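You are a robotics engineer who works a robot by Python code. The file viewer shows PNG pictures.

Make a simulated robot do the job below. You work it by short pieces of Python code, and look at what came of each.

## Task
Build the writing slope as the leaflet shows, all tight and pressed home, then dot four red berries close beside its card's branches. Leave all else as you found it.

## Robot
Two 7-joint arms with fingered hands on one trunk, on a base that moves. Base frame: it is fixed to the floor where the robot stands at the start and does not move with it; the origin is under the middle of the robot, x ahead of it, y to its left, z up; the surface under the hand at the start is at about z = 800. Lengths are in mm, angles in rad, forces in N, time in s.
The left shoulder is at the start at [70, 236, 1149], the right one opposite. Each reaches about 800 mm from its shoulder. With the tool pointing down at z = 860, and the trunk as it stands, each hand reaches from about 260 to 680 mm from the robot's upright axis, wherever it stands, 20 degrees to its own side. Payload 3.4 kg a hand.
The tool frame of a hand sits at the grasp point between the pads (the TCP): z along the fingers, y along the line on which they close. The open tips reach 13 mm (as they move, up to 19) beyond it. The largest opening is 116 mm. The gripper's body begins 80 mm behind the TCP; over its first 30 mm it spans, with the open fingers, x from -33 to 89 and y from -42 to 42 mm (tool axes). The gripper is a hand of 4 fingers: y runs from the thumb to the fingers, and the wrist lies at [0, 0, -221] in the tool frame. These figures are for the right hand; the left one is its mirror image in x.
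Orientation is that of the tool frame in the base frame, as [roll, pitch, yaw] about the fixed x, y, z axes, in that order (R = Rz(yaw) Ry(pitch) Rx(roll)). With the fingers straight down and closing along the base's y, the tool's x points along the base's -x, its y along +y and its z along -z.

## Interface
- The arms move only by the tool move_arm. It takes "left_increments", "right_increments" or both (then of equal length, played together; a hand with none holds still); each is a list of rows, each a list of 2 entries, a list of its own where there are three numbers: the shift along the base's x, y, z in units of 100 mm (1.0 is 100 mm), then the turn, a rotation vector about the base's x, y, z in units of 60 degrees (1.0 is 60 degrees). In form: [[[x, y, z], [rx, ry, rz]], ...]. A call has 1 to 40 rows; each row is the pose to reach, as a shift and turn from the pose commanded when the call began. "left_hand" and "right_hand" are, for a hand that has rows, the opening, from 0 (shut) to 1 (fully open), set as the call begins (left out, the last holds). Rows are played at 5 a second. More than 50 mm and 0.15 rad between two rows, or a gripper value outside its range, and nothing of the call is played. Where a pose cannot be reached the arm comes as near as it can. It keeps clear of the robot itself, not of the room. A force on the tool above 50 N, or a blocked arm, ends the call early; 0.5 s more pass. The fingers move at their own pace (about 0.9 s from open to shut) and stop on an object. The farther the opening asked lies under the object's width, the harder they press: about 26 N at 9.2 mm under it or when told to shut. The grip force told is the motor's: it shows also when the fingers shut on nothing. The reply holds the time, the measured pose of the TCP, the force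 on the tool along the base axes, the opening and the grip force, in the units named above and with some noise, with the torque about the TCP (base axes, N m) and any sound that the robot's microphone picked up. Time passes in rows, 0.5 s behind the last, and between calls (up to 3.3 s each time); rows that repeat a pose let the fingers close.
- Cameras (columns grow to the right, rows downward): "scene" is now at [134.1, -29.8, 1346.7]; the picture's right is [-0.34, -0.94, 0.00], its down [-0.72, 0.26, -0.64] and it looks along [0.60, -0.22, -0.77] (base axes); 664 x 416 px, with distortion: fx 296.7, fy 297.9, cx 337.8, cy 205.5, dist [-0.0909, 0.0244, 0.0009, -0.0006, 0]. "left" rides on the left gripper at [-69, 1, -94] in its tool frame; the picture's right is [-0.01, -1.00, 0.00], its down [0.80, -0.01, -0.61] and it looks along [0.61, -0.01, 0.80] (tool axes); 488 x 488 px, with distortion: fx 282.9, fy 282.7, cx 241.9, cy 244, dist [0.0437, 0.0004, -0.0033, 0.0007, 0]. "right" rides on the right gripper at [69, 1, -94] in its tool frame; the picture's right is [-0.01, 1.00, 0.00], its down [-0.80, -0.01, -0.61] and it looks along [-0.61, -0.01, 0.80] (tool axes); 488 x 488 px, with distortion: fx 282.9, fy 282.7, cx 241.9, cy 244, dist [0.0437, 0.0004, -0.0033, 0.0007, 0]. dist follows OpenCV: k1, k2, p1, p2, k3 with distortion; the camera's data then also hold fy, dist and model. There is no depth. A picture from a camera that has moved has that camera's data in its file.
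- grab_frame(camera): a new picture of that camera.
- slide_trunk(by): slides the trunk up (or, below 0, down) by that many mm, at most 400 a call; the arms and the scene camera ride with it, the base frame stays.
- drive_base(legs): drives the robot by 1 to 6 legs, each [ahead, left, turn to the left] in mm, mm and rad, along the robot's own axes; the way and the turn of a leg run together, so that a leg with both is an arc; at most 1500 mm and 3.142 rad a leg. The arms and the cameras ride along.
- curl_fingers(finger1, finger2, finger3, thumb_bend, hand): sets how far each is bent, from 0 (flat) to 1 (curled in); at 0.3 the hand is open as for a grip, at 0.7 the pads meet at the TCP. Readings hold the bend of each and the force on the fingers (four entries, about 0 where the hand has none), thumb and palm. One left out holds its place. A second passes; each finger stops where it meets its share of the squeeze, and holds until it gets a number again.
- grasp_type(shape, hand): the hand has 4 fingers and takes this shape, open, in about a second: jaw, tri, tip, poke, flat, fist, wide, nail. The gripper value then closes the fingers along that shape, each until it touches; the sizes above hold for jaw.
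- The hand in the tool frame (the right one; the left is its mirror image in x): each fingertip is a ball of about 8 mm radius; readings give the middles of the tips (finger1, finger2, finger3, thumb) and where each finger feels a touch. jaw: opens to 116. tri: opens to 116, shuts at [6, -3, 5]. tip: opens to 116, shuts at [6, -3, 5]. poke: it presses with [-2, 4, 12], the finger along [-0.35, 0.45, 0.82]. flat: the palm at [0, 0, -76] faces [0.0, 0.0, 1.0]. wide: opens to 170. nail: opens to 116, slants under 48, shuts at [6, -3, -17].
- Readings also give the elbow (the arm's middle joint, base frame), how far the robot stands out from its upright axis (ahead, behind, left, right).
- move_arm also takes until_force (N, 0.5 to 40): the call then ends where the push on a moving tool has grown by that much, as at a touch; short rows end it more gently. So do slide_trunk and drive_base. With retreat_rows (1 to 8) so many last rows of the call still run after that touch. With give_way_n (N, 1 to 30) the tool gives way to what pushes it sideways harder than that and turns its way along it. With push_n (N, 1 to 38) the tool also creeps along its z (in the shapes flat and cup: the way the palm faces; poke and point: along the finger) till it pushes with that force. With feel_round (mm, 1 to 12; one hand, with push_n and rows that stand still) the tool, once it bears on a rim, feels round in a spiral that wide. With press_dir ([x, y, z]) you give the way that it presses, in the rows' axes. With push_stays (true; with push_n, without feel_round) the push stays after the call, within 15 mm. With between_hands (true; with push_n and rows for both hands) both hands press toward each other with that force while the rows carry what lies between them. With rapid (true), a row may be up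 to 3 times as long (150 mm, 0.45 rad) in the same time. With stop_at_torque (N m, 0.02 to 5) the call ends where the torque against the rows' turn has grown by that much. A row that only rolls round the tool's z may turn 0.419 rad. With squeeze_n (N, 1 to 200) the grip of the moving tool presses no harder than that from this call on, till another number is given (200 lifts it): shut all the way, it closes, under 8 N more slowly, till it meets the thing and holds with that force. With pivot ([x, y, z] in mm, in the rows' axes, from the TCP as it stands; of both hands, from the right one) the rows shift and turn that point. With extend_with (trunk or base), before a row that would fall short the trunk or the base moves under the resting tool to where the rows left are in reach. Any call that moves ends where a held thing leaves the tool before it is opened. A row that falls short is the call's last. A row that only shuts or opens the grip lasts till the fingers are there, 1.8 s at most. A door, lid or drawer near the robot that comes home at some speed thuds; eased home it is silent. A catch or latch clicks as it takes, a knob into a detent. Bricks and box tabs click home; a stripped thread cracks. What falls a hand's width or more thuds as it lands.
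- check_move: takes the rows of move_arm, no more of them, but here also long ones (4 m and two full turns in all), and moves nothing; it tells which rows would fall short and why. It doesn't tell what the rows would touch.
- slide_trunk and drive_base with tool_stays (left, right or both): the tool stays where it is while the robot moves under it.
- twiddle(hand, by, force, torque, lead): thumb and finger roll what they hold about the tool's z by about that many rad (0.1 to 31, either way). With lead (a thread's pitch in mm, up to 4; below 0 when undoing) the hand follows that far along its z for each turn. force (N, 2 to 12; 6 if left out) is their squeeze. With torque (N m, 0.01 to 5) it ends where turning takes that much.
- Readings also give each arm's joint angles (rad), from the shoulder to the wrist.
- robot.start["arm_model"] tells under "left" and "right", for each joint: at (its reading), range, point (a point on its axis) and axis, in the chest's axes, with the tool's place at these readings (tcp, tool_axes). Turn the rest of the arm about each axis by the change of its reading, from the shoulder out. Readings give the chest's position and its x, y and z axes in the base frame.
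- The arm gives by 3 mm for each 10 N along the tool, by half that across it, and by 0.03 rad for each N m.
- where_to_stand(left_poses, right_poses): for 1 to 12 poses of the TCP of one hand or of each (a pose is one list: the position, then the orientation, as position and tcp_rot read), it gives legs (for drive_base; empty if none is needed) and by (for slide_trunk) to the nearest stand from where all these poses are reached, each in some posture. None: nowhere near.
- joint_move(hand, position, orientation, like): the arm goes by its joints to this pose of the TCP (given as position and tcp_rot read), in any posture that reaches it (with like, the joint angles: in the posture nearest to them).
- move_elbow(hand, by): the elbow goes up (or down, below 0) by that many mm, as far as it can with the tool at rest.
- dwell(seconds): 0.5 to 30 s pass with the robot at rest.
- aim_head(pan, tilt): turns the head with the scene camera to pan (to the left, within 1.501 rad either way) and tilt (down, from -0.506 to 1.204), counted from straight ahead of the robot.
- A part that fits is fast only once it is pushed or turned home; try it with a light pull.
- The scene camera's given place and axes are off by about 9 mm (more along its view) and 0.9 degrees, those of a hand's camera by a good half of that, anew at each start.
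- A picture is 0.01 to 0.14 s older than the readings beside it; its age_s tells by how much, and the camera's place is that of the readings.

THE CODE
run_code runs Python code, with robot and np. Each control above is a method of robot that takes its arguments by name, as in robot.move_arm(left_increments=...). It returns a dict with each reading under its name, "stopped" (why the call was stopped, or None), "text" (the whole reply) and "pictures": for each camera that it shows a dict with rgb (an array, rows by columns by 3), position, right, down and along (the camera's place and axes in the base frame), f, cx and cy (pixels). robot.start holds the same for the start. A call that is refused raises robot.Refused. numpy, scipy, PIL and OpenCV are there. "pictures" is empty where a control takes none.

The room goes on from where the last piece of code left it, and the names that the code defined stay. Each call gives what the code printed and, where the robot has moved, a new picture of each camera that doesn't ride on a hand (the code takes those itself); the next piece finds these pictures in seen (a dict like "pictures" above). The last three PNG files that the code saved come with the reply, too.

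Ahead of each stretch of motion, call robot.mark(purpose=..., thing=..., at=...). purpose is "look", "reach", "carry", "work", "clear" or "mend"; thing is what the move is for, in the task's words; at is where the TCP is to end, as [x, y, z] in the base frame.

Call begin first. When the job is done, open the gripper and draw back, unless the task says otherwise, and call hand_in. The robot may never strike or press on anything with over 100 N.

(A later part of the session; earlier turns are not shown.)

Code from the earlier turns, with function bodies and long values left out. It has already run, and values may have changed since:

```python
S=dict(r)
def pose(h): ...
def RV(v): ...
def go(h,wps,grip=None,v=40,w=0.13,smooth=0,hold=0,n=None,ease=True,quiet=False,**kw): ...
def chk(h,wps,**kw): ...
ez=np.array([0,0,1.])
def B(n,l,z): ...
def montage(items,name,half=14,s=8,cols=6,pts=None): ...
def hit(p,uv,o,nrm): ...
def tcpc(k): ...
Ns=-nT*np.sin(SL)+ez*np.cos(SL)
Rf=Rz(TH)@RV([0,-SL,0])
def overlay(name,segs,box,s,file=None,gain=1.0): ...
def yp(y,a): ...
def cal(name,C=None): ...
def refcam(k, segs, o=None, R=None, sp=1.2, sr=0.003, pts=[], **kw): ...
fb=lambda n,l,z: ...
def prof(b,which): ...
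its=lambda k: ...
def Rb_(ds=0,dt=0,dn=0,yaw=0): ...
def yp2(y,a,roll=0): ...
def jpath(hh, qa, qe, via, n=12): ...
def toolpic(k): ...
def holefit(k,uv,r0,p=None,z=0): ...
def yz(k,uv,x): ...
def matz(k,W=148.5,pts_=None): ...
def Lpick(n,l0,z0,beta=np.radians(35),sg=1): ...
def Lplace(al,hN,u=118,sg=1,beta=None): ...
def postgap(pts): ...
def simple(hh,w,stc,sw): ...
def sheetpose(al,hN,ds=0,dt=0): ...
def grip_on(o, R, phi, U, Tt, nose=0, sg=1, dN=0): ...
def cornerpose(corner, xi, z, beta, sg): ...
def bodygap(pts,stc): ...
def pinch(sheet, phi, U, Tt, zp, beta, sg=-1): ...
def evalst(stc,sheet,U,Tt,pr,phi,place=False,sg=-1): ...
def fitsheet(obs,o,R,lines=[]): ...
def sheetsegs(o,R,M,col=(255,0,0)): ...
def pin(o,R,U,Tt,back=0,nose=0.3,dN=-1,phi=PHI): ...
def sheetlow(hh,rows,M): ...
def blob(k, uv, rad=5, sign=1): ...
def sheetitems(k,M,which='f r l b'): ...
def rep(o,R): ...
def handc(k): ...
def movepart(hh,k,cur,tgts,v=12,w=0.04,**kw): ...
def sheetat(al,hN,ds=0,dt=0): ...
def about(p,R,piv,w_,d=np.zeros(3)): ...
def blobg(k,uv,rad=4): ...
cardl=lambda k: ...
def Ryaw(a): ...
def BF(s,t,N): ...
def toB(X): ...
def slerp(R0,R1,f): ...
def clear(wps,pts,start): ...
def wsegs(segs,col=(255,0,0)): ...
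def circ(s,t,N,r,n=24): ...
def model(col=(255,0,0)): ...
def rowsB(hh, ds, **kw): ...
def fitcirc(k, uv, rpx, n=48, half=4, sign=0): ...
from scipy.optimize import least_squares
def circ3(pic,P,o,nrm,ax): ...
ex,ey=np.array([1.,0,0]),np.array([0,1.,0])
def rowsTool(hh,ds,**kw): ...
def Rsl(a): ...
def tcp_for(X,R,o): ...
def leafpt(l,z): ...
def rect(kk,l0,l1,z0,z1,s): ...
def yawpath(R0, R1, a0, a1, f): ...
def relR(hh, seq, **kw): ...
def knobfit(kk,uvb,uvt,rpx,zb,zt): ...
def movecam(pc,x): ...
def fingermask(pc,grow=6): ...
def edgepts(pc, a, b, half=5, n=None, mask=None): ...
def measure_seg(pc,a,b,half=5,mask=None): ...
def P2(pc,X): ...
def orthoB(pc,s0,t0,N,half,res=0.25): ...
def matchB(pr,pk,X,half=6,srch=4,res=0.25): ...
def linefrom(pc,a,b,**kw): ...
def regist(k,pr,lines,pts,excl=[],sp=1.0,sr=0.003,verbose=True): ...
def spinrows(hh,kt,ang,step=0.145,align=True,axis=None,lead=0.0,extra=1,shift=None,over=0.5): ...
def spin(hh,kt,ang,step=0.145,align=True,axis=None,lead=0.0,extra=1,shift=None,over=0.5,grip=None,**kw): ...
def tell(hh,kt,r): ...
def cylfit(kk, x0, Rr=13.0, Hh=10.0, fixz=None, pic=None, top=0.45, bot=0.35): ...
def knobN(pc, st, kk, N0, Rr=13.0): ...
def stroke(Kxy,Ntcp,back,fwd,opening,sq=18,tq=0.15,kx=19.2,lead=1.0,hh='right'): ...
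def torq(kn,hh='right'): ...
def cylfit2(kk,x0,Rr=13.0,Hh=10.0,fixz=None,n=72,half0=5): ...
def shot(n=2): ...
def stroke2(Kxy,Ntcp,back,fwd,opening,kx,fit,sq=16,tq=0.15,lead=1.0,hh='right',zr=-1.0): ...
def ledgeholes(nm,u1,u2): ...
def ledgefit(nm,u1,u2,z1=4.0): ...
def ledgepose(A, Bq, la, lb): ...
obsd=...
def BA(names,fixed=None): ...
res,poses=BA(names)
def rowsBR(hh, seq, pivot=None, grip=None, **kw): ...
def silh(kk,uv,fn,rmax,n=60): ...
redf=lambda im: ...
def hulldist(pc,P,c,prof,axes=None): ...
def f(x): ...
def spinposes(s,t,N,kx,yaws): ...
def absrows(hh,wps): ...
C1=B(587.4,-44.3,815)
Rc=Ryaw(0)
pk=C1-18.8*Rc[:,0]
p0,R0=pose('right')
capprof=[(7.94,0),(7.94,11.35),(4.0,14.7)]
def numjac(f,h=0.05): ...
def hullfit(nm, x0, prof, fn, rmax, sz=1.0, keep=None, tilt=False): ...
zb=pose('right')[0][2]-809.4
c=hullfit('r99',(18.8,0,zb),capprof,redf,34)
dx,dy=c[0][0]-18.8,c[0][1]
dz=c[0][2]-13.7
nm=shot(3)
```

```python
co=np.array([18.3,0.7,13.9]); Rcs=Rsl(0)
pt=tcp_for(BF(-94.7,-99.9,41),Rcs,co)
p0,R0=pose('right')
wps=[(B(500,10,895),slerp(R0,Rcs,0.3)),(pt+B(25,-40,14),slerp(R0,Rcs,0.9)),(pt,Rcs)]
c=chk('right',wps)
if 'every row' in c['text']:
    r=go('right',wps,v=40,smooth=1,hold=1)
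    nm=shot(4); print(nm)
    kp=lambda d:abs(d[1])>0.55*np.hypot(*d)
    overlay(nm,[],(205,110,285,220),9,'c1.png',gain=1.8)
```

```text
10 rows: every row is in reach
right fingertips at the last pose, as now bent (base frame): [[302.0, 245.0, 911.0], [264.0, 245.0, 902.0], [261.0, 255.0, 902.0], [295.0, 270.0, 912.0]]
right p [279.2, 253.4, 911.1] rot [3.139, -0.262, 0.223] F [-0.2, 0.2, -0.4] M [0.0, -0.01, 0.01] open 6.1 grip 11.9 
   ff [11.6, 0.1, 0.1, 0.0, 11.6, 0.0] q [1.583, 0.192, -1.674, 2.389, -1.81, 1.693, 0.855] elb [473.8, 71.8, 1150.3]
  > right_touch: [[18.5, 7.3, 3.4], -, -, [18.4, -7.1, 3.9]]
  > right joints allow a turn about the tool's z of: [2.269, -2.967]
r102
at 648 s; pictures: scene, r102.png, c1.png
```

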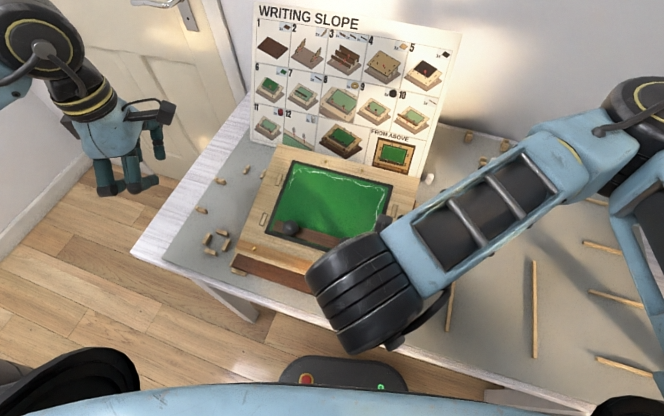

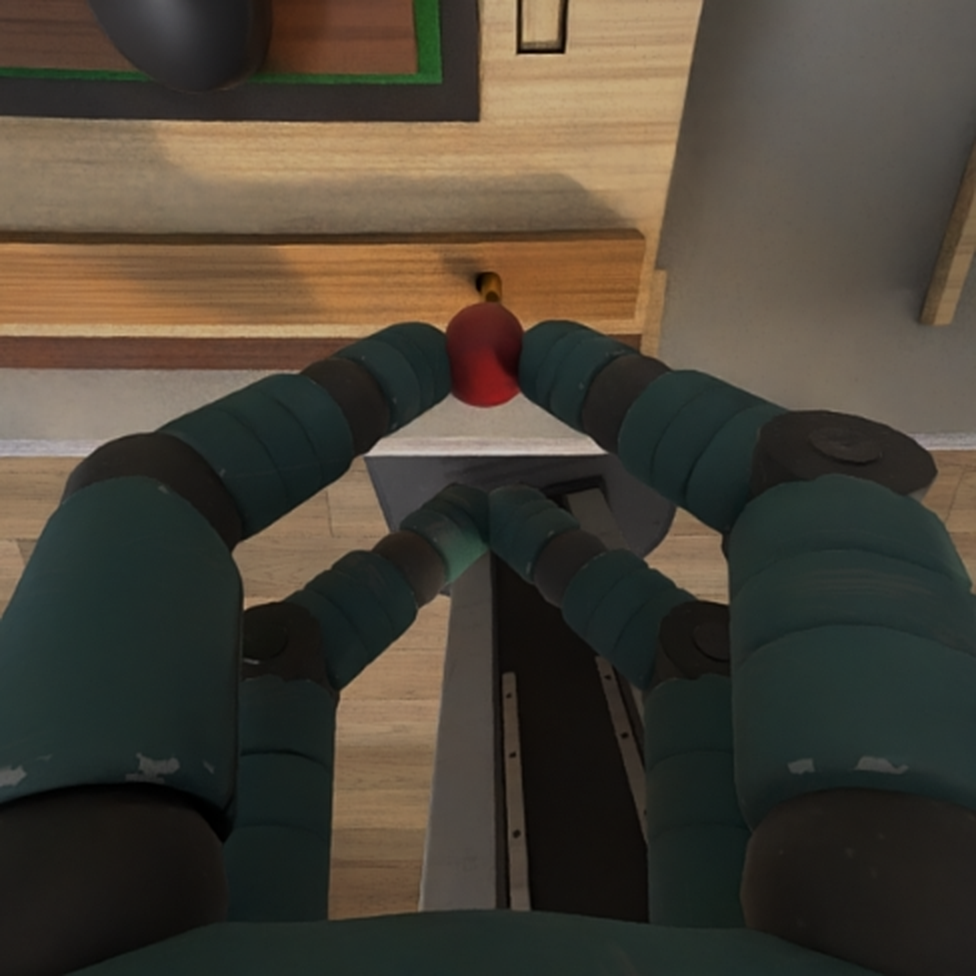

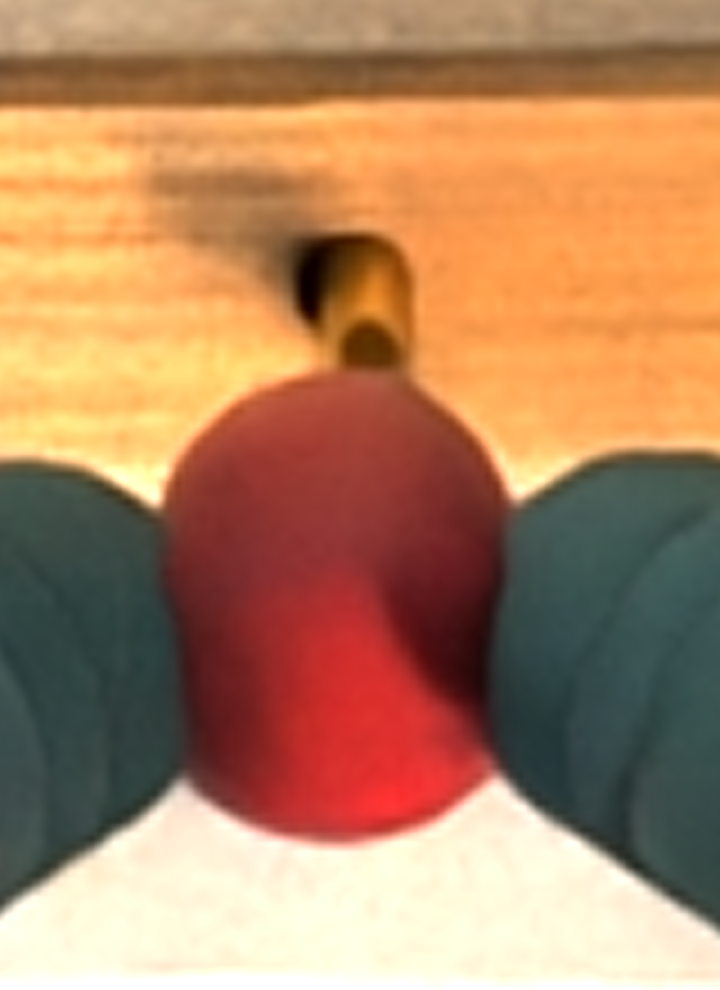

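```python
def fitknown(nm,pts,lines=[],sp=0.8,sr=0.003,excl=[]):
    p0=cal(nm); m=fingermask(p0)
    for (cu,cv_,rr) in excl: m|=np.hypot(*(np.mgrid[:488,:488][::-1]-np.array([cu,cv_])[:,None,None]))<rr
    E=[(a,b,edgepts(p0,a,b,4.5,mask=m)) for a,b in lines]; E=[e for e in E if len(e[2])>1]
    def f(y):
        q=movecam(p0,y); out=[y[:3]/sp*0.3,y[3:]/sr*0.3]
        for u,X in pts: out.append(P2(q,BF(*X))[0]-u)
        for a,b,P in E:
            Y=np.array([toB(hit(q,u,BF(0,0,a[2]),Ns)) for u in P])[:,:2]; d=np.array(b[:2])-a[:2]; d=d/np.linalg.norm(d)
            out.append(((Y-a[:2])@np.array([-d[1],d[0]]))*2.0/np.sqrt(max(len(P)/3,1)))
        return np.concatenate(out)
    s_=least_squares(f,np.zeros(6),loss='soft_l1',f_scale=0.3,x_scale=[1,1,1,.005,.005,.005]); y=s_.x
    pc=movecam(p0,y); pt_,Rt=tcpc(nm); Rm=RV(y[3:])
    print(nm,'moved',(Rf.T@y[:3]).round(1),y[3:].round(4),'res',s_.fun[6:6+2*len(pts)].round(1),[len(e[2]) for e in E])
    return pc,pc['position']+Rm@(pt_-p0['position']),Rm@Rt
Nb=res['Nb']; KP={lab:(*res[lab],Nb+obsd[lab][0]) for lab in obsd}; KP['Rtip']=(*res['R'],res['Nt']); KP['Ltip']=(*res['L'],res['Nt'])
def mFline(t0,t1): return ((res['mF'][0]+res['mF'][1]*t0,t0,Nb+2),(res['mF'][0]+res['mF'][1]*t1,t1,Nb+2))
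pts=[((239.6,60.3),KP['matFR']),((258.2,26.6),KP['sfi']),((282.4,25.6),KP['sfo']),((245.4,147.8),KP['Rtip'])]
montage([('r102',u,'') for u,_ in pts],'c1.png',half=10,s=10,cols=4)
pc,pt2,Rt2=fitknown('r102',pts,[mFline(-95,-20)])
c=hullfit('r102',(18.3,0.3,13.9),capprof,lambda im:-im[...,1],36,keep=kp); print(c); co=c[0][:3]
print('cap',toB(pt2+Rt2@co),'stud',toB(hit(pc,(245.4,147.8),BF(0,0,res['Nt']),Ns)),Rf.T@Rt2[:,2])
```

```text
r102 moved [-0.3 -0.8  2.3] [-0.001  0.001  0.002] res [-0.2 -0.2  0.3 -0.6 -0.2  0.2  0.3  0.3] [25]
(array([18.46,  0.04, 13.94,  0.  ]), 0.17, 45)
cap [-95.346 -97.796  42.695] stud [-94.593 -99.534  18.739] [-0.002 -0.003 -1.   ]
at 648 s; pictures: c1.png
```

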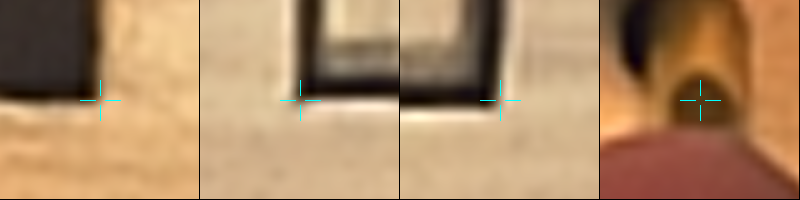

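```python
d=(0.6,-1.7)
r=rowsBR('right',[(d[0],d[1],z) for z in (-8,-15,-19,-21.5,-23.5,-25.5,-27.5,-29.5,-31.5,-33.5)],pivot=co,until_force=3)
nm=shot(3); print(nm)
```

```text
t 651 yaw -0 q7 0.834 at [ -93.1 -100.3   10.6] F [-1.3 -0.6  1. ] Mk [ 0.031  0.003 -0.026] ff [12.4, 0.0, 0.0, 0.0, 14.1, 0.0] open 6.6 stopped in row 10 (right hand): the force on the tool changed by as much as was asked; the commanded pose now lies on the row's line, as far along as the tool got
['heard: snap']
r103
at 651 s; pictures: scene, r103.png
```

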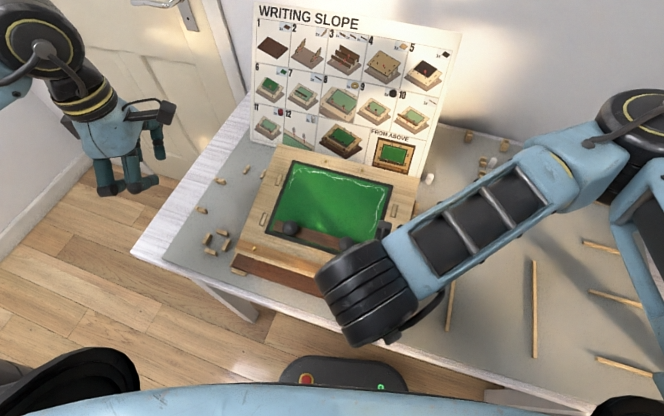

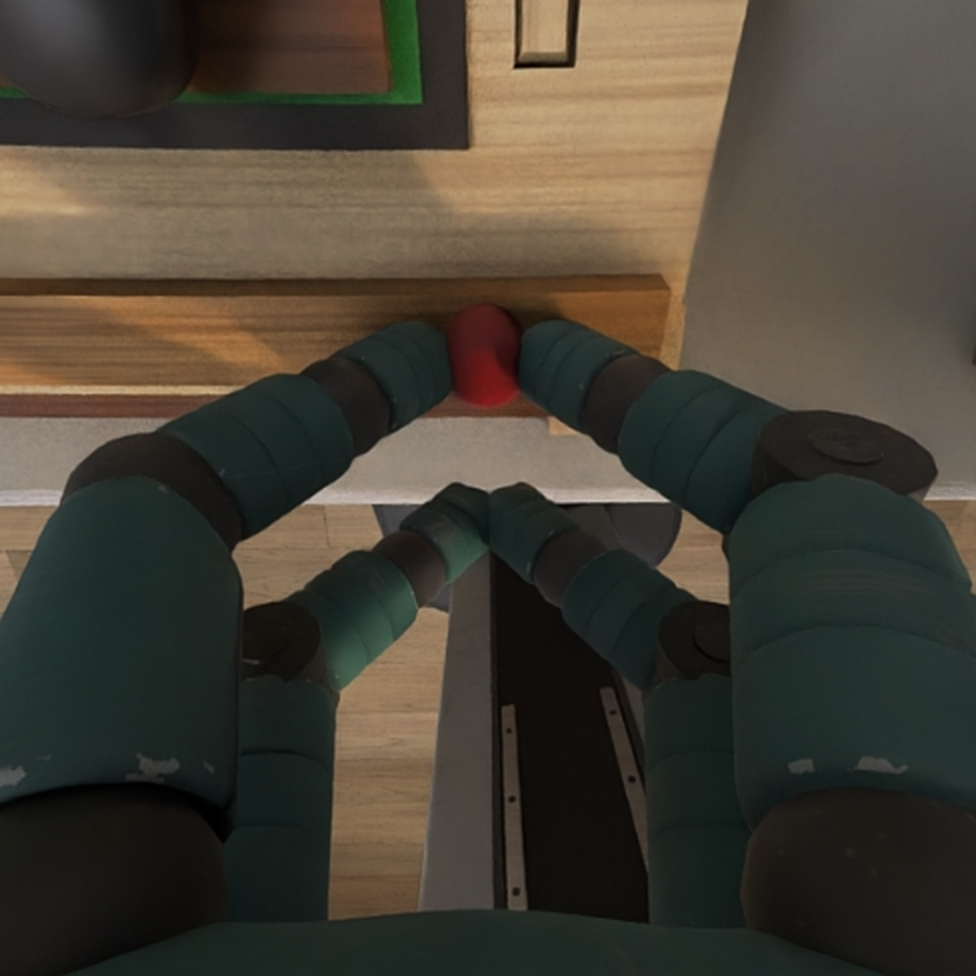

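```python
robot.mark(purpose="work",thing="red cap",at=[float(v) for v in pose('right')[0]-Ns*1.5])
r=rowsBR('right',[(0,0,-1.0)]+[(0,0,-2.0)]*5,pivot=co,push_n=12,squeeze_n=22,grip=0.0)
print(S.get('right_touch'),S['right_mean force'])
nm=shot(3); print(nm)
overlay(nm,[],(205,130,285,220),9,'c1.png',gain=1.8)
montage([(nm,u,'') for u in [(234.3,74.7),(256.5,34.5),(287.5,33.3)]],'c2.png',half=10,s=10,cols=4)
```

```text
t 652 yaw -0 q7 0.834 at [-93.9 -99.9  10.6] F [-0.6 -1.  11.5] Mk [-0.035  0.021 -0.008] ff [29.6, 0.0, 0.0, 0.0, 25.7, 0.1] open 6.8 None
[[18.3, 9.8, 6.6], None, None, [18.2, -7.9, 5.1]] [-2.87, -1.92, 12.84]
r104
at 652 s; pictures: scene, r104.png, c1.png, c2.png
```

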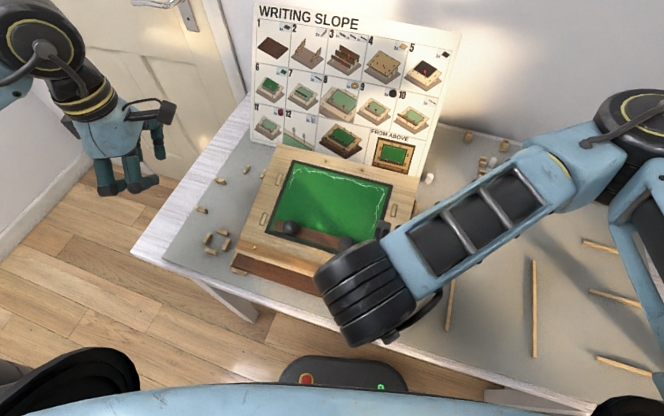

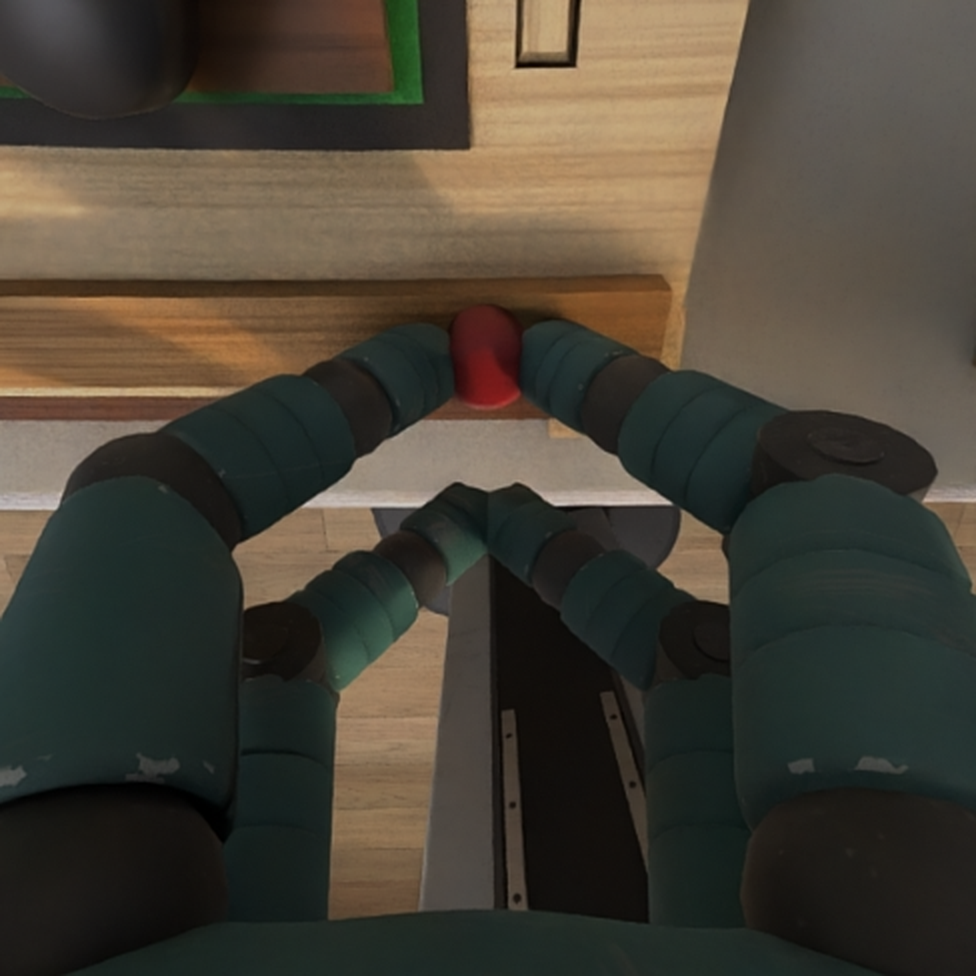

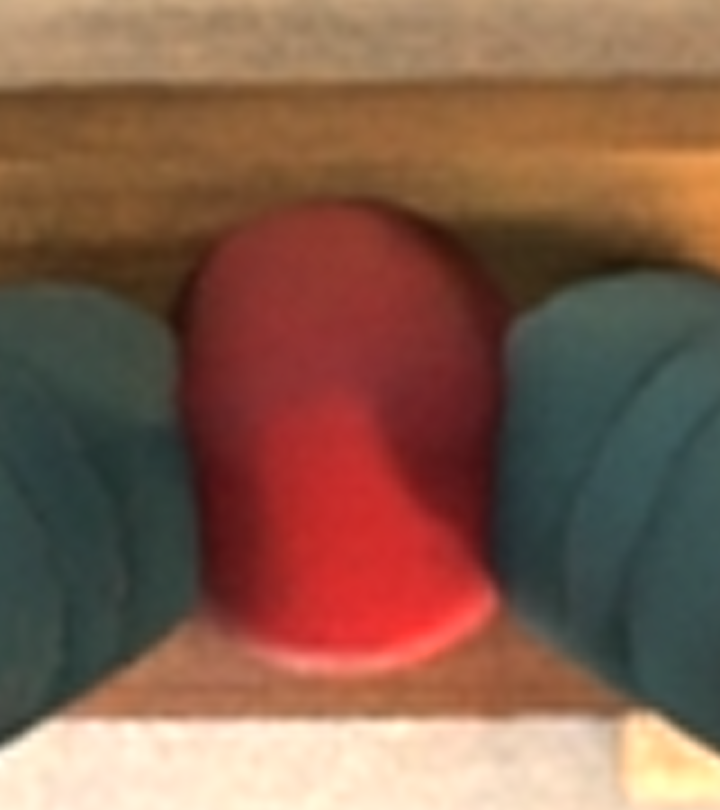

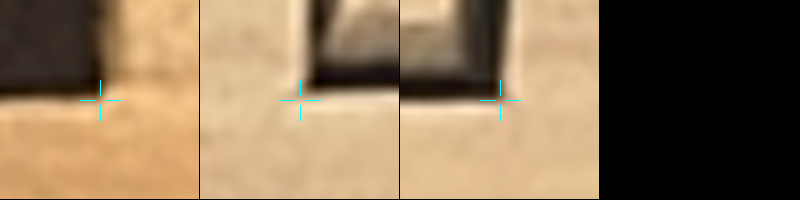

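```python
r=rowsBR('right',[(0,0,2.0),(0,0,4.0),(0,0,5.2),(0,0,5.2),(0,0,5.2)],pivot=co)
print(S.get('right_touch'),S['right_mean force'])
nm=shot(2); print(nm)
```

```text
t 653 yaw -0 q7 0.833 at [ -93.7 -100.    10.9] F [-0.7  0.  -1.7] Mk [-0.015  0.005  0.024] ff [22.2, 0.0, 0.0, 0.1, 22.0, 0.0] open 6.7 None
[[17.8, 7.8, 4.1], None, None, [19.1, -6.6, 4.3]] [-1.14, -0.29, -1.36]
r105
at 653 s; pictures: scene, r105.png
```

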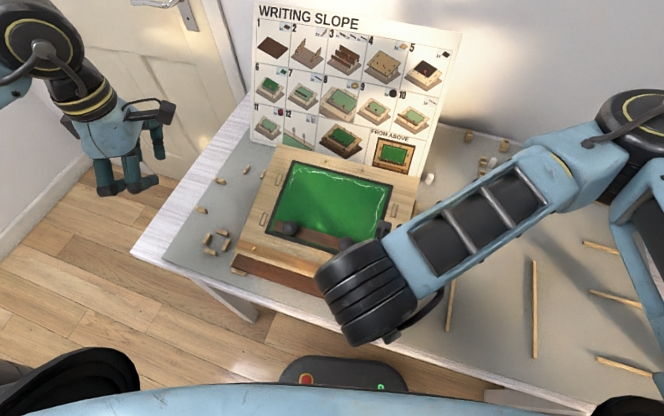

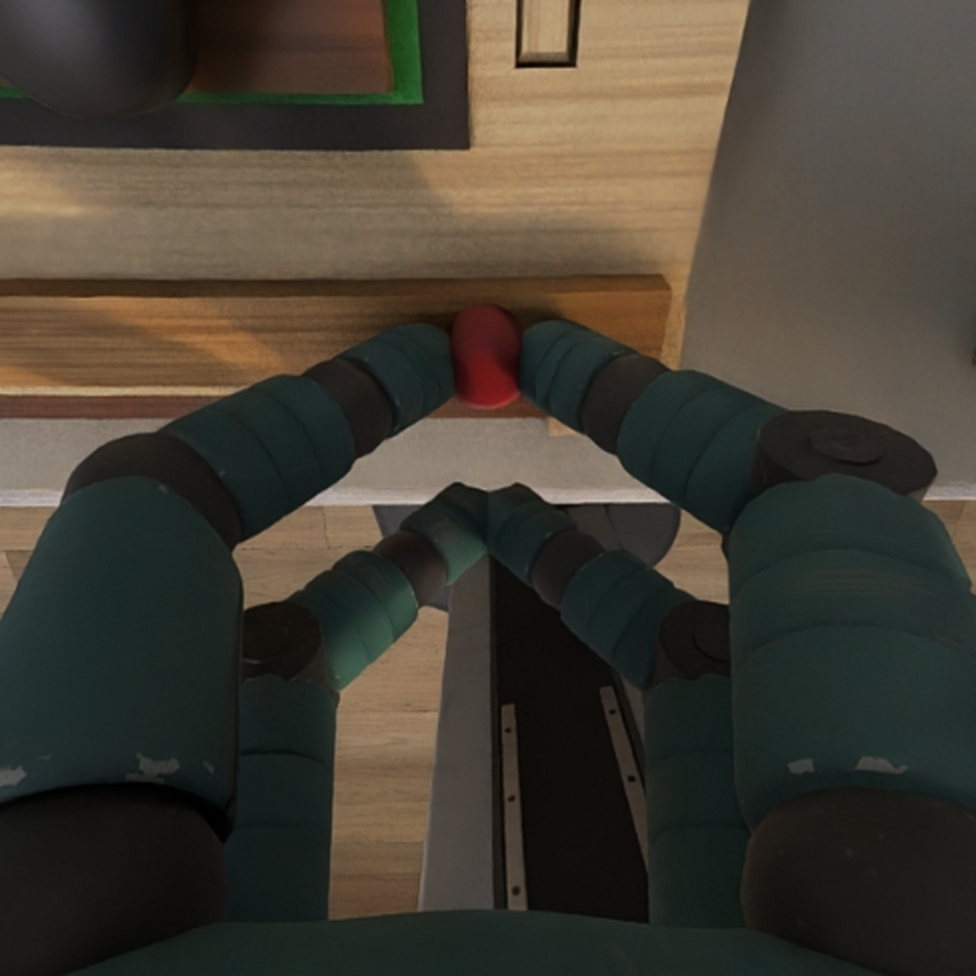

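```python
r=rowsBR('right',[(0,0,-0.3),(0,0,1),(0,0,9),(0,0,17.5)],pivot=co,grip=0.19)
nm=shot(3); print(nm)
r=rowsBR('right',[(0,0,0),(0,0,0)],pivot=co,grip=0.0,squeeze_n=26)
r=rowsBR('right',[(0,0,-2),(0,0,-4),(0,0,-6),(0,0,-7.5),(0,0,-7.5),(0,0,-7.5)],pivot=co,push_n=14)
print(S.get('right_touch'),S['right_mean force'],S['right_fingertips'])
nm=shot(2); print(nm)
```

```text
t 656 yaw -0 q7 0.846 at [ -94.6 -100.6   29.1] F [ 0.  -0.4  0.1] Mk [0.027 0.029 0.023] ff [0.0, 0.1, 0.1, 0.1, 0.1, 0.0] open 23.0 None
r106
t 657 yaw -0 q7 0.846 at [ -94.7 -100.8   29. ] F [-0.7  0.3 -0.2] Mk [ 0.003 -0.017 -0.017] ff [0.0, 0.0, 0.0, 0.1, 0.0, 0.0] open 0.0 None
t 659 yaw -0 q7 0.841 at [ -94.  -100.2   24.4] F [-1.3  1.1 14.1] Mk [ 0.014 -0.038 -0.018] ff [0.0, 0.1, 0.0, 0.0, 0.1, 0.0] open 0.0 None
[[17.8, 7.8, 4.1], None, None, [19.1, -6.6, 4.3]] [-4.32, -0.58, 15.4] [[19.3, 7.7, 5.6], [-19.4, 5.5, 3.7], [-19.3, -4.8, 4.4], [18.5, -3.2, 3.9]]
r107
at 659 s; pictures: scene, r106.png, r107.png
```

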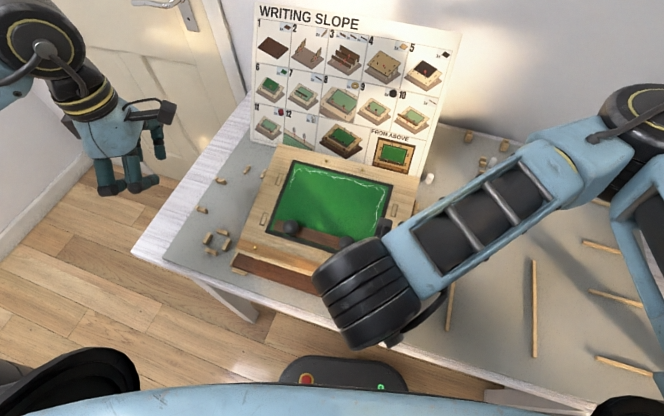

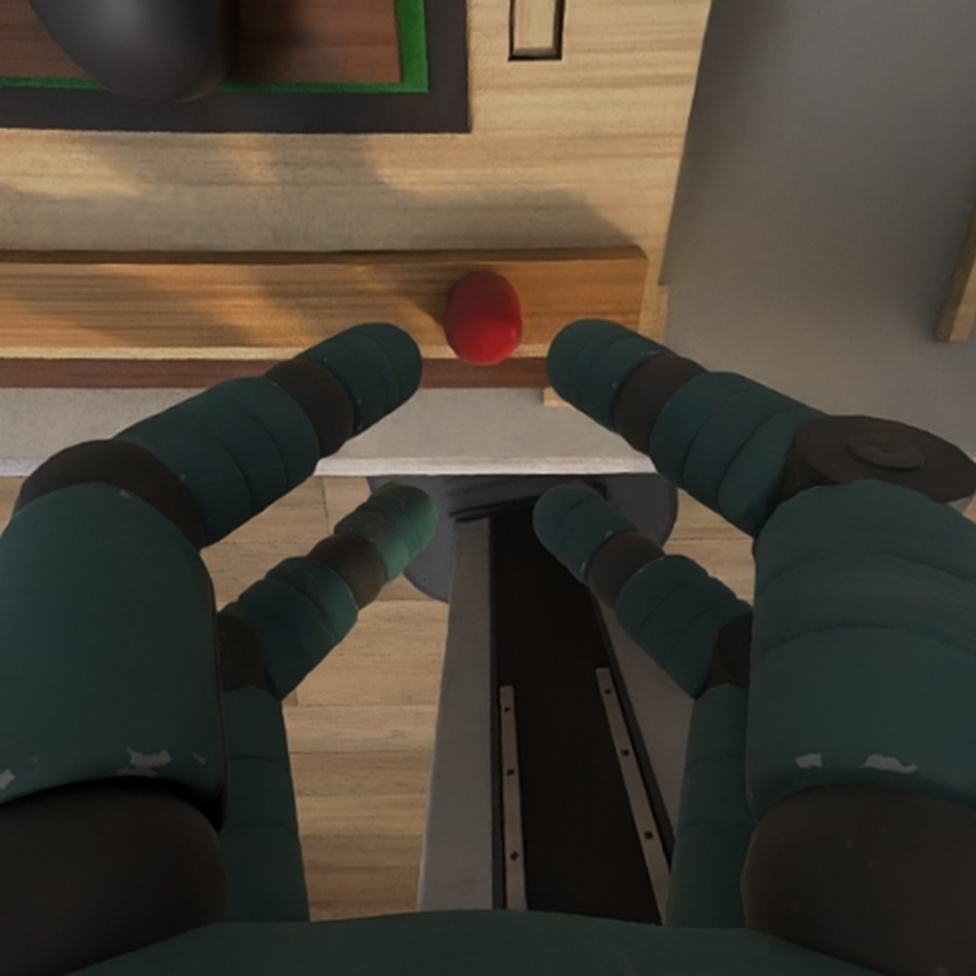

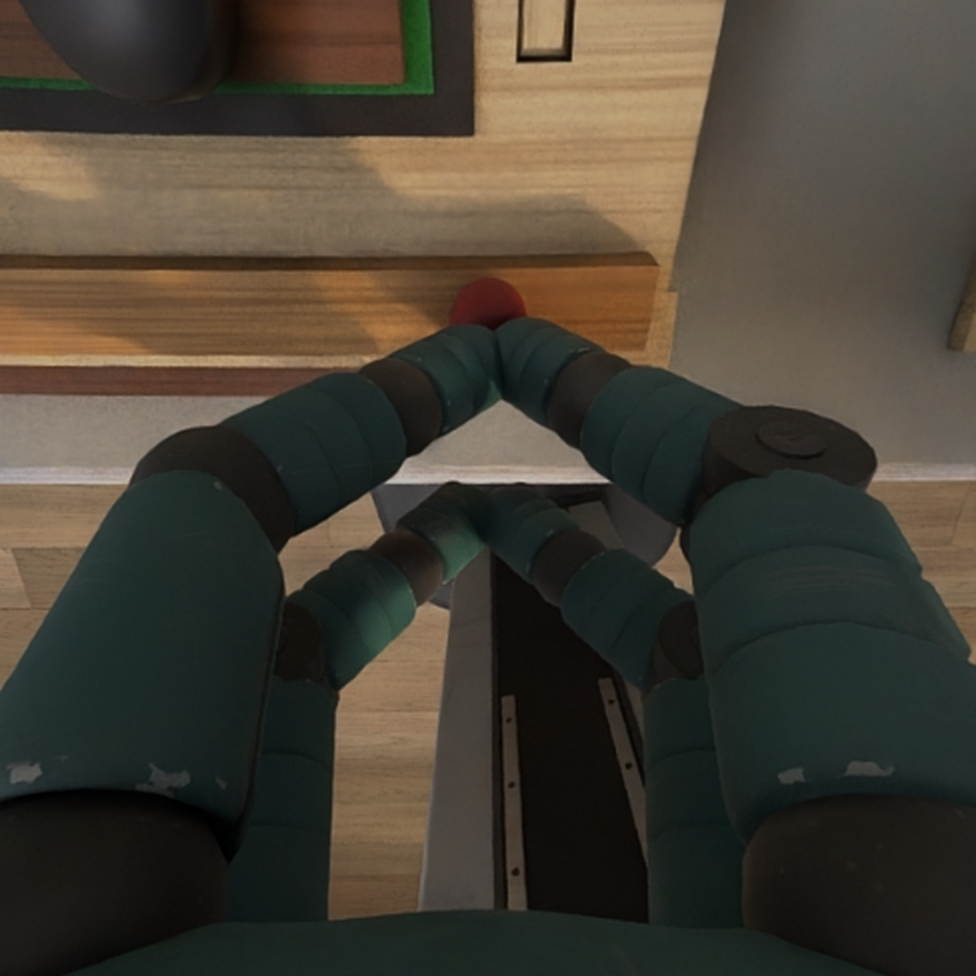

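```python
C2=B(716.5,-145,815); Rc=Ryaw(10)
pk=C2-18.6*Rc[:,0]; pk[2]=843
robot.mark(purpose="reach",thing="red cap",at=[float(pk[0]),float(pk[1]),823.0])
p0,R0=pose('right')
wps=[(p0+Ns*22,R0),(B(450,60,930),slerp(R0,Rc,0.5)),(B(670,-135,890),Rc),(pk,Rc)]
c=chk('right',wps)
if 'every row' in c['text']:
    r=go('right',wps,v=45,smooth=1,hold=1,grip=0.2)
    nm=shot(4); print(nm)
    zb=pose('right')[0][2]-809.0
    tp=toolpic(nm); m_=(tp['rgb'][...,0].astype(int)-tp['rgb'][...,1]>50)&(tp['rgb'][...,0]>2*tp['rgb'][...,1].astype(int)); m_[:100]=0; m_[260:]=0; ys,xs=np.nonzero(m_); u=(xs.mean(),ys.mean())
    x0=hit(tp,u,np.array([0,0,zb-7]),ez); c=hullfit(nm,(x0[0],x0[1],zb),capprof,redf,34); print(zb,c)
```

```text
15 rows: every row is in reach
right fingertips at the last pose, as now bent (base frame): [[735.0, 12.0, 832.0], [700.0, -1.0, 834.0], [695.0, 9.0, 834.0], [730.0, 22.0, 834.0]]
right p [716.8, 9.7, 838.0] rot [3.139, 0.008, 0.403] F [0.7, -0.7, 0.6] M [0.0, -0.01, -0.03] open 21.6 grip 0.0 
   ff [0.0, 0.0, 0.1, 0.0, 0.1, 0.1] q [1.426, 1.009, -1.651, 1.204, -1.571, 1.36, -1.319] elb [463.0, -149.9, 1127.3]
  > right joints allow a turn about the tool's z of: [4.189, -1.571]
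r108
29.0 (array([16.45, -1.84, 30.66,  0.  ]), 0.18, 69)
at 663 s; pictures: scene, r108.png
```

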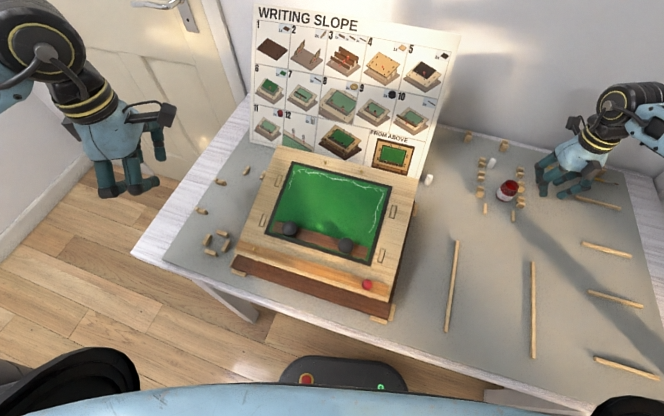

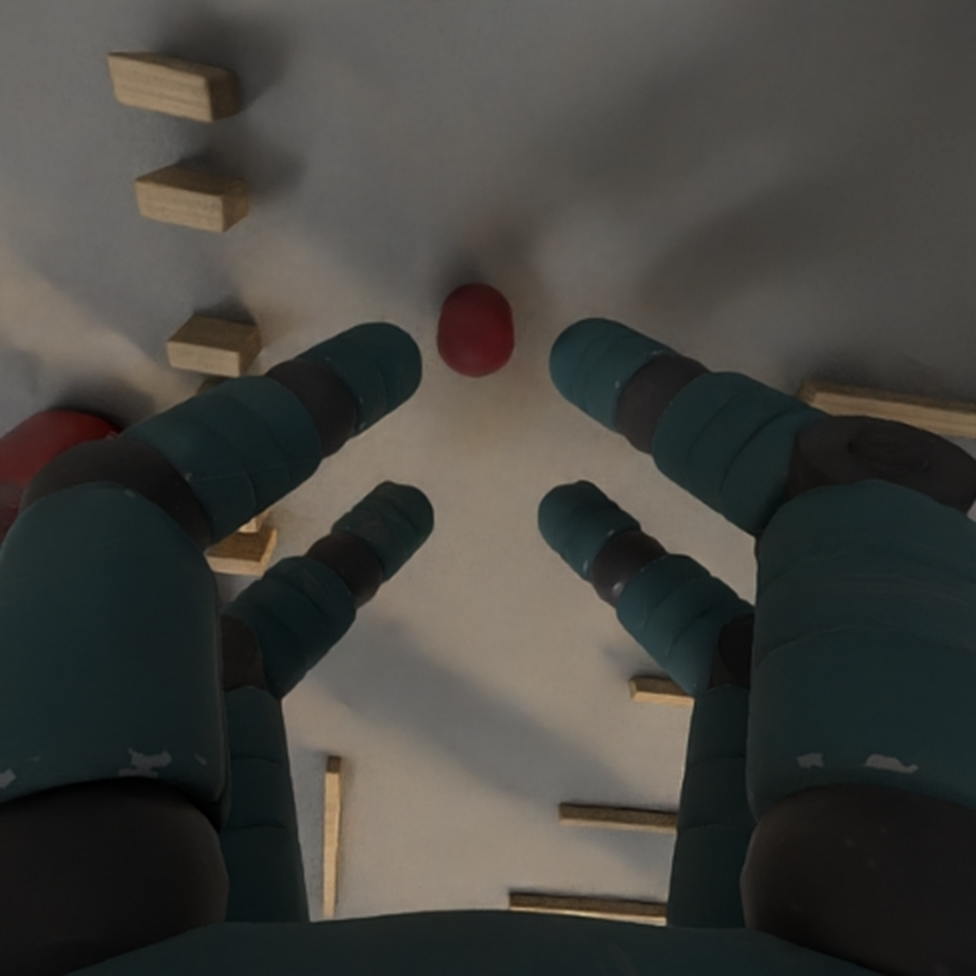

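```python
dx,dy,dz=c[0][0]-18.6,c[0][1],c[0][2]-15.0
r=rowsTool('right',[(dx,dy,dz*0.35),(dx,dy,dz*0.75),(dx,dy,dz),(dx,dy,dz)])
nm=shot(3); c=hullfit(nm,(18.6,0,15),capprof,redf,36); print(nm,c)
dx,dy=c[0][0]-18.6,c[0][1]; dz=min(c[0][2]-15.0,1.0)
if np.hypot(dx,dy)<2.5:
    r=rowsTool('right',[(dx,dy,dz)]*4,grip=0.0,squeeze_n=12)
    print(S['right_fingertips'])
    if S['right_finger forces'][0]>4:
        robot.mark(purpose="carry",thing="red cap",at=[float(v) for v in tcp_for(BF(-93.7,100.6,12),Rsl(40),np.array([18.6,0,14.5]))])
        r=rowsTool('right',[(0,0,-5),(0,0,-17),(-4,0,-40)])
nm=shot(3); print(nm,hullfit(nm,(18.6,0,14.3),capprof,redf,36,keep=kp))
```

```text
right p [713.3, 11.8, 822.5] rot [3.139, 0.008, 0.403] F [1.1, 0.6, 1.3] M [0.04, -0.01, -0.04] open 21.6 grip 0.2 
   ff [0.0, 0.1, 0.0, 0.0, 1.8, 0.1] q [1.396, 1.004, -1.656, 1.208, -1.576, 1.326, -1.311] elb [463.6, -146.5, 1121.0]
  > right_touch: [-, -, -, [22.8, -21.6, 13.3]]
  > right joints allow a turn about the tool's z of: [4.189, -1.571]
   T [ 697.8 -148.3  822.5] F(T) [1.2 0.3 1.3] M(T) [ 0.04 -0.02 -0.04]
r109 (array([19.65,  1.52, 14.31,  0.  ]), 0.22, 67)
right p [714.5, 11.5, 823.1] rot [3.139, 0.008, 0.403] F [1.3, -0.4, 0.4] M [0.02, -0.02, 0.01] open 6.7 grip 11.5 
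   ff [11.9, 0.0, 0.0, 0.0, 12.0, 0.0] q [1.398, 1.0, -1.656, 1.203, -1.576, 1.328, -1.312] elb [463.6, -146.5, 1121.0]
  > left_mean force: [-0.07, -0.06, 0.05]
  > right_mean force: [-0.13, -0.01, 0.25]
  > right_touch: [[19.1, 9.2, 3.9], -, -, [18.2, -7.1, 4.0]]
  > right joints allow a turn about the tool's z of: [4.189, -1.571]
   T [ 698.9 -148.9  823.1] F(T) [ 1.2 -0.7  0.4] M(T) [ 0.02 -0.02  0.01]
[[18.9, 14.0, 5.2], [-19.2, 6.4, 4.3], [-18.8, -4.8, 3.0], [17.8, -12.4, 4.2]]
right p [710.8, 10.9, 861.8] rot [3.139, 0.008, 0.403] F [0.3, -0.6, -0.2] M [0.0, 0.03, 0.02] open 6.7 grip 12.0 
   ff [12.0, 0.0, 0.0, 0.0, 11.9, 0.0] q [1.463, 1.045, -1.63, 1.271, -1.578, 1.414, -1.292] elb [461.1, -154.9, 1134.7]
  > right_touch: [[18.5, 8.9, 4.7], -, -, [18.4, -6.8, 3.8]]
  > right joints allow a turn about the tool's z of: [4.189, -1.571]
   T [ 695.2 -148.7  861.8] F(T) [ 0.2 -0.7 -0.2] M(T) [0.01 0.03 0.02]
r110 (array([19.26,  0.81, 14.14,  0.  ]), 0.13, 46)
at 667 s; pictures: scene, r109.png, r110.png
```

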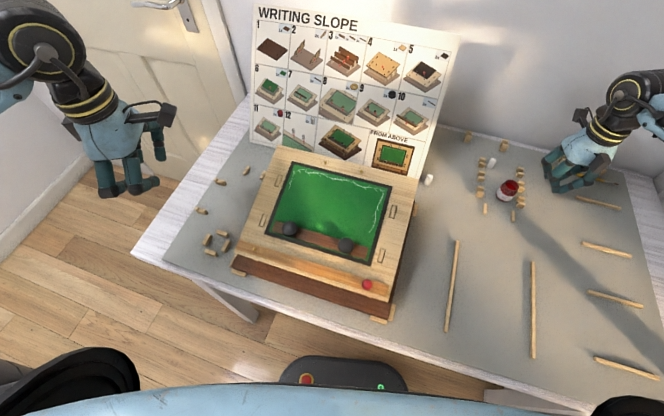

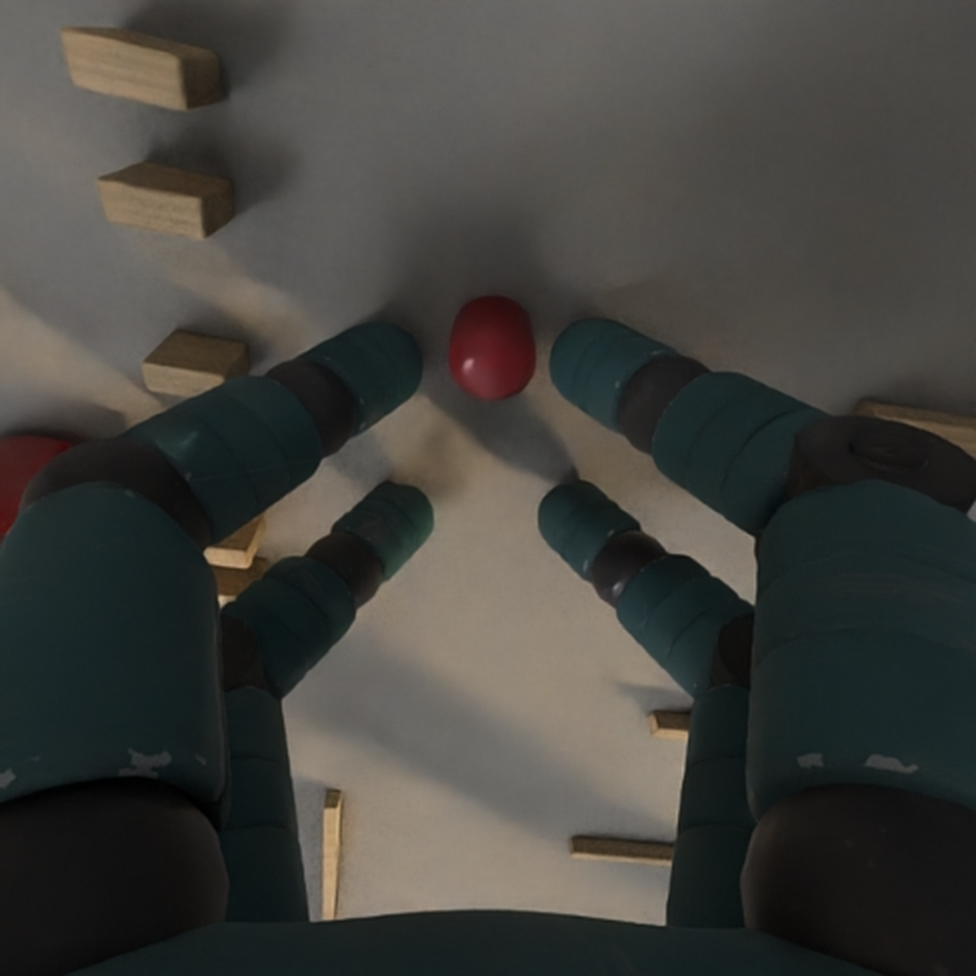

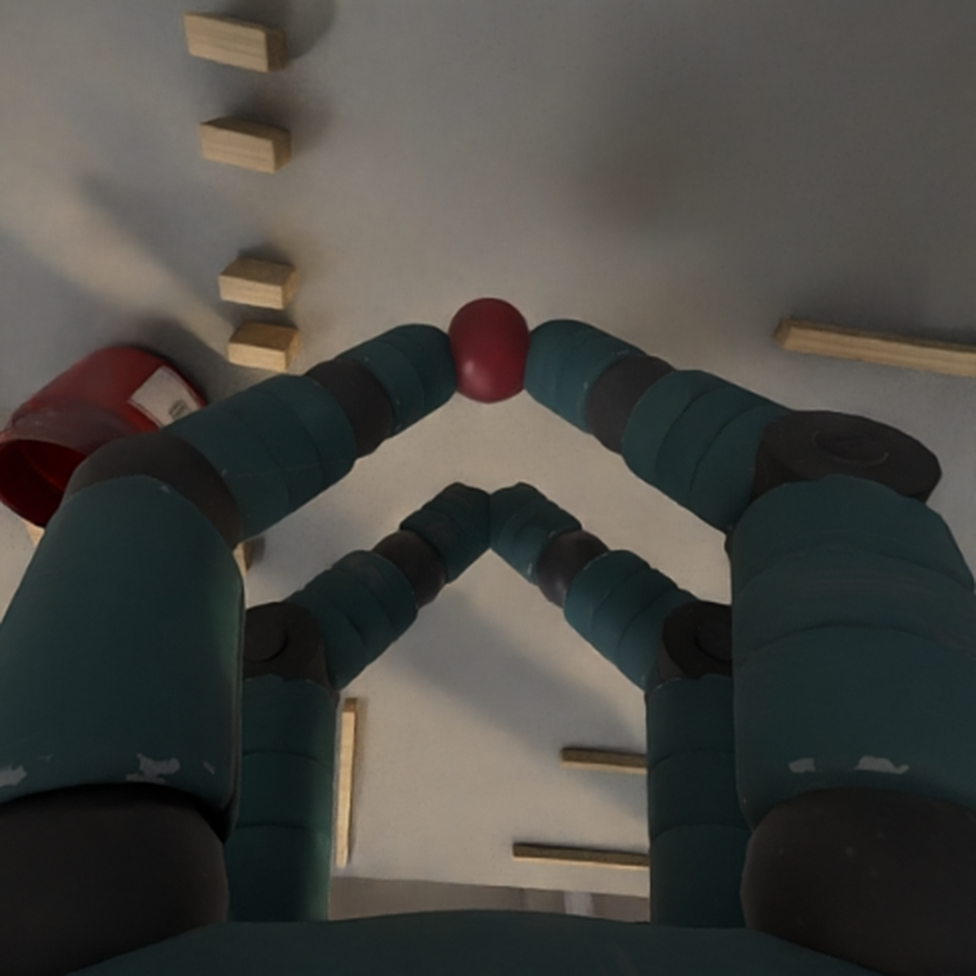

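```python
co=np.array([19.2,0.7,14.1]); Rcs=Rsl(45)
pt=tcp_for(BF(-93.7,100.6,41),Rcs,co)
p0,R0=pose('right')
wps=[(B(660,-130,900),R0),(B(470,120,950),slerp(R0,Rcs,0.55)),(tcp_for(BF(-80,60,62),Rcs,co),Rcs),(pt,Rcs)]
c=chk('right',wps+[(tcp_for(BF(-93.7,100.6,8),Rcs,co),Rcs)])
print(c['text'][:300])
if 'every row' in c['text']:
    r=go('right',wps,v=42,smooth=1,hold=1)
    nm=shot(4); print(nm)
    overlay(nm,[],(205,110,285,220),9,'c1.png',gain=1.8)
```

```text
19 rows: every row is in reach
right fingertips at the last pose, as now bent (base frame): [[272.0, 446.0, 884.0], [246.0, 419.0, 877.0], [238.0, 424.0, 875.0], [250.0, 460.0, 880.0]]
every row is in reach
right fingertips at the last pose, as now bent (base frame): [[272.0, 446.0, 884.0], [246.0, 419.0, 877.0], [238.0, 424.0, 875.0], [250.0, 460.0, 880.0]]
right p [241.8, 435.9, 914.3] rot [2.956, -0.182, 1.026] F [-0.7, 0.3, 0.7] M [0.04, -0.03, 0.05] open 6.8 grip 11.6 
   ff [12.2, 0.0, 0.1, 0.1, 12.3, 0.1] q [1.649, -0.363, -1.676, 1.571, -1.714, 1.583, -0.188] elb [387.5, 191.4, 1163.5]
  > right_touch: [[19.2, 8.5, 3.7], -, -, [18.2, -7.2, 3.8]]
  > right joints allow a turn about the tool's z of: [3.316, -2.793]
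r111
at 672 s; pictures: scene, r111.png, c1.png
```

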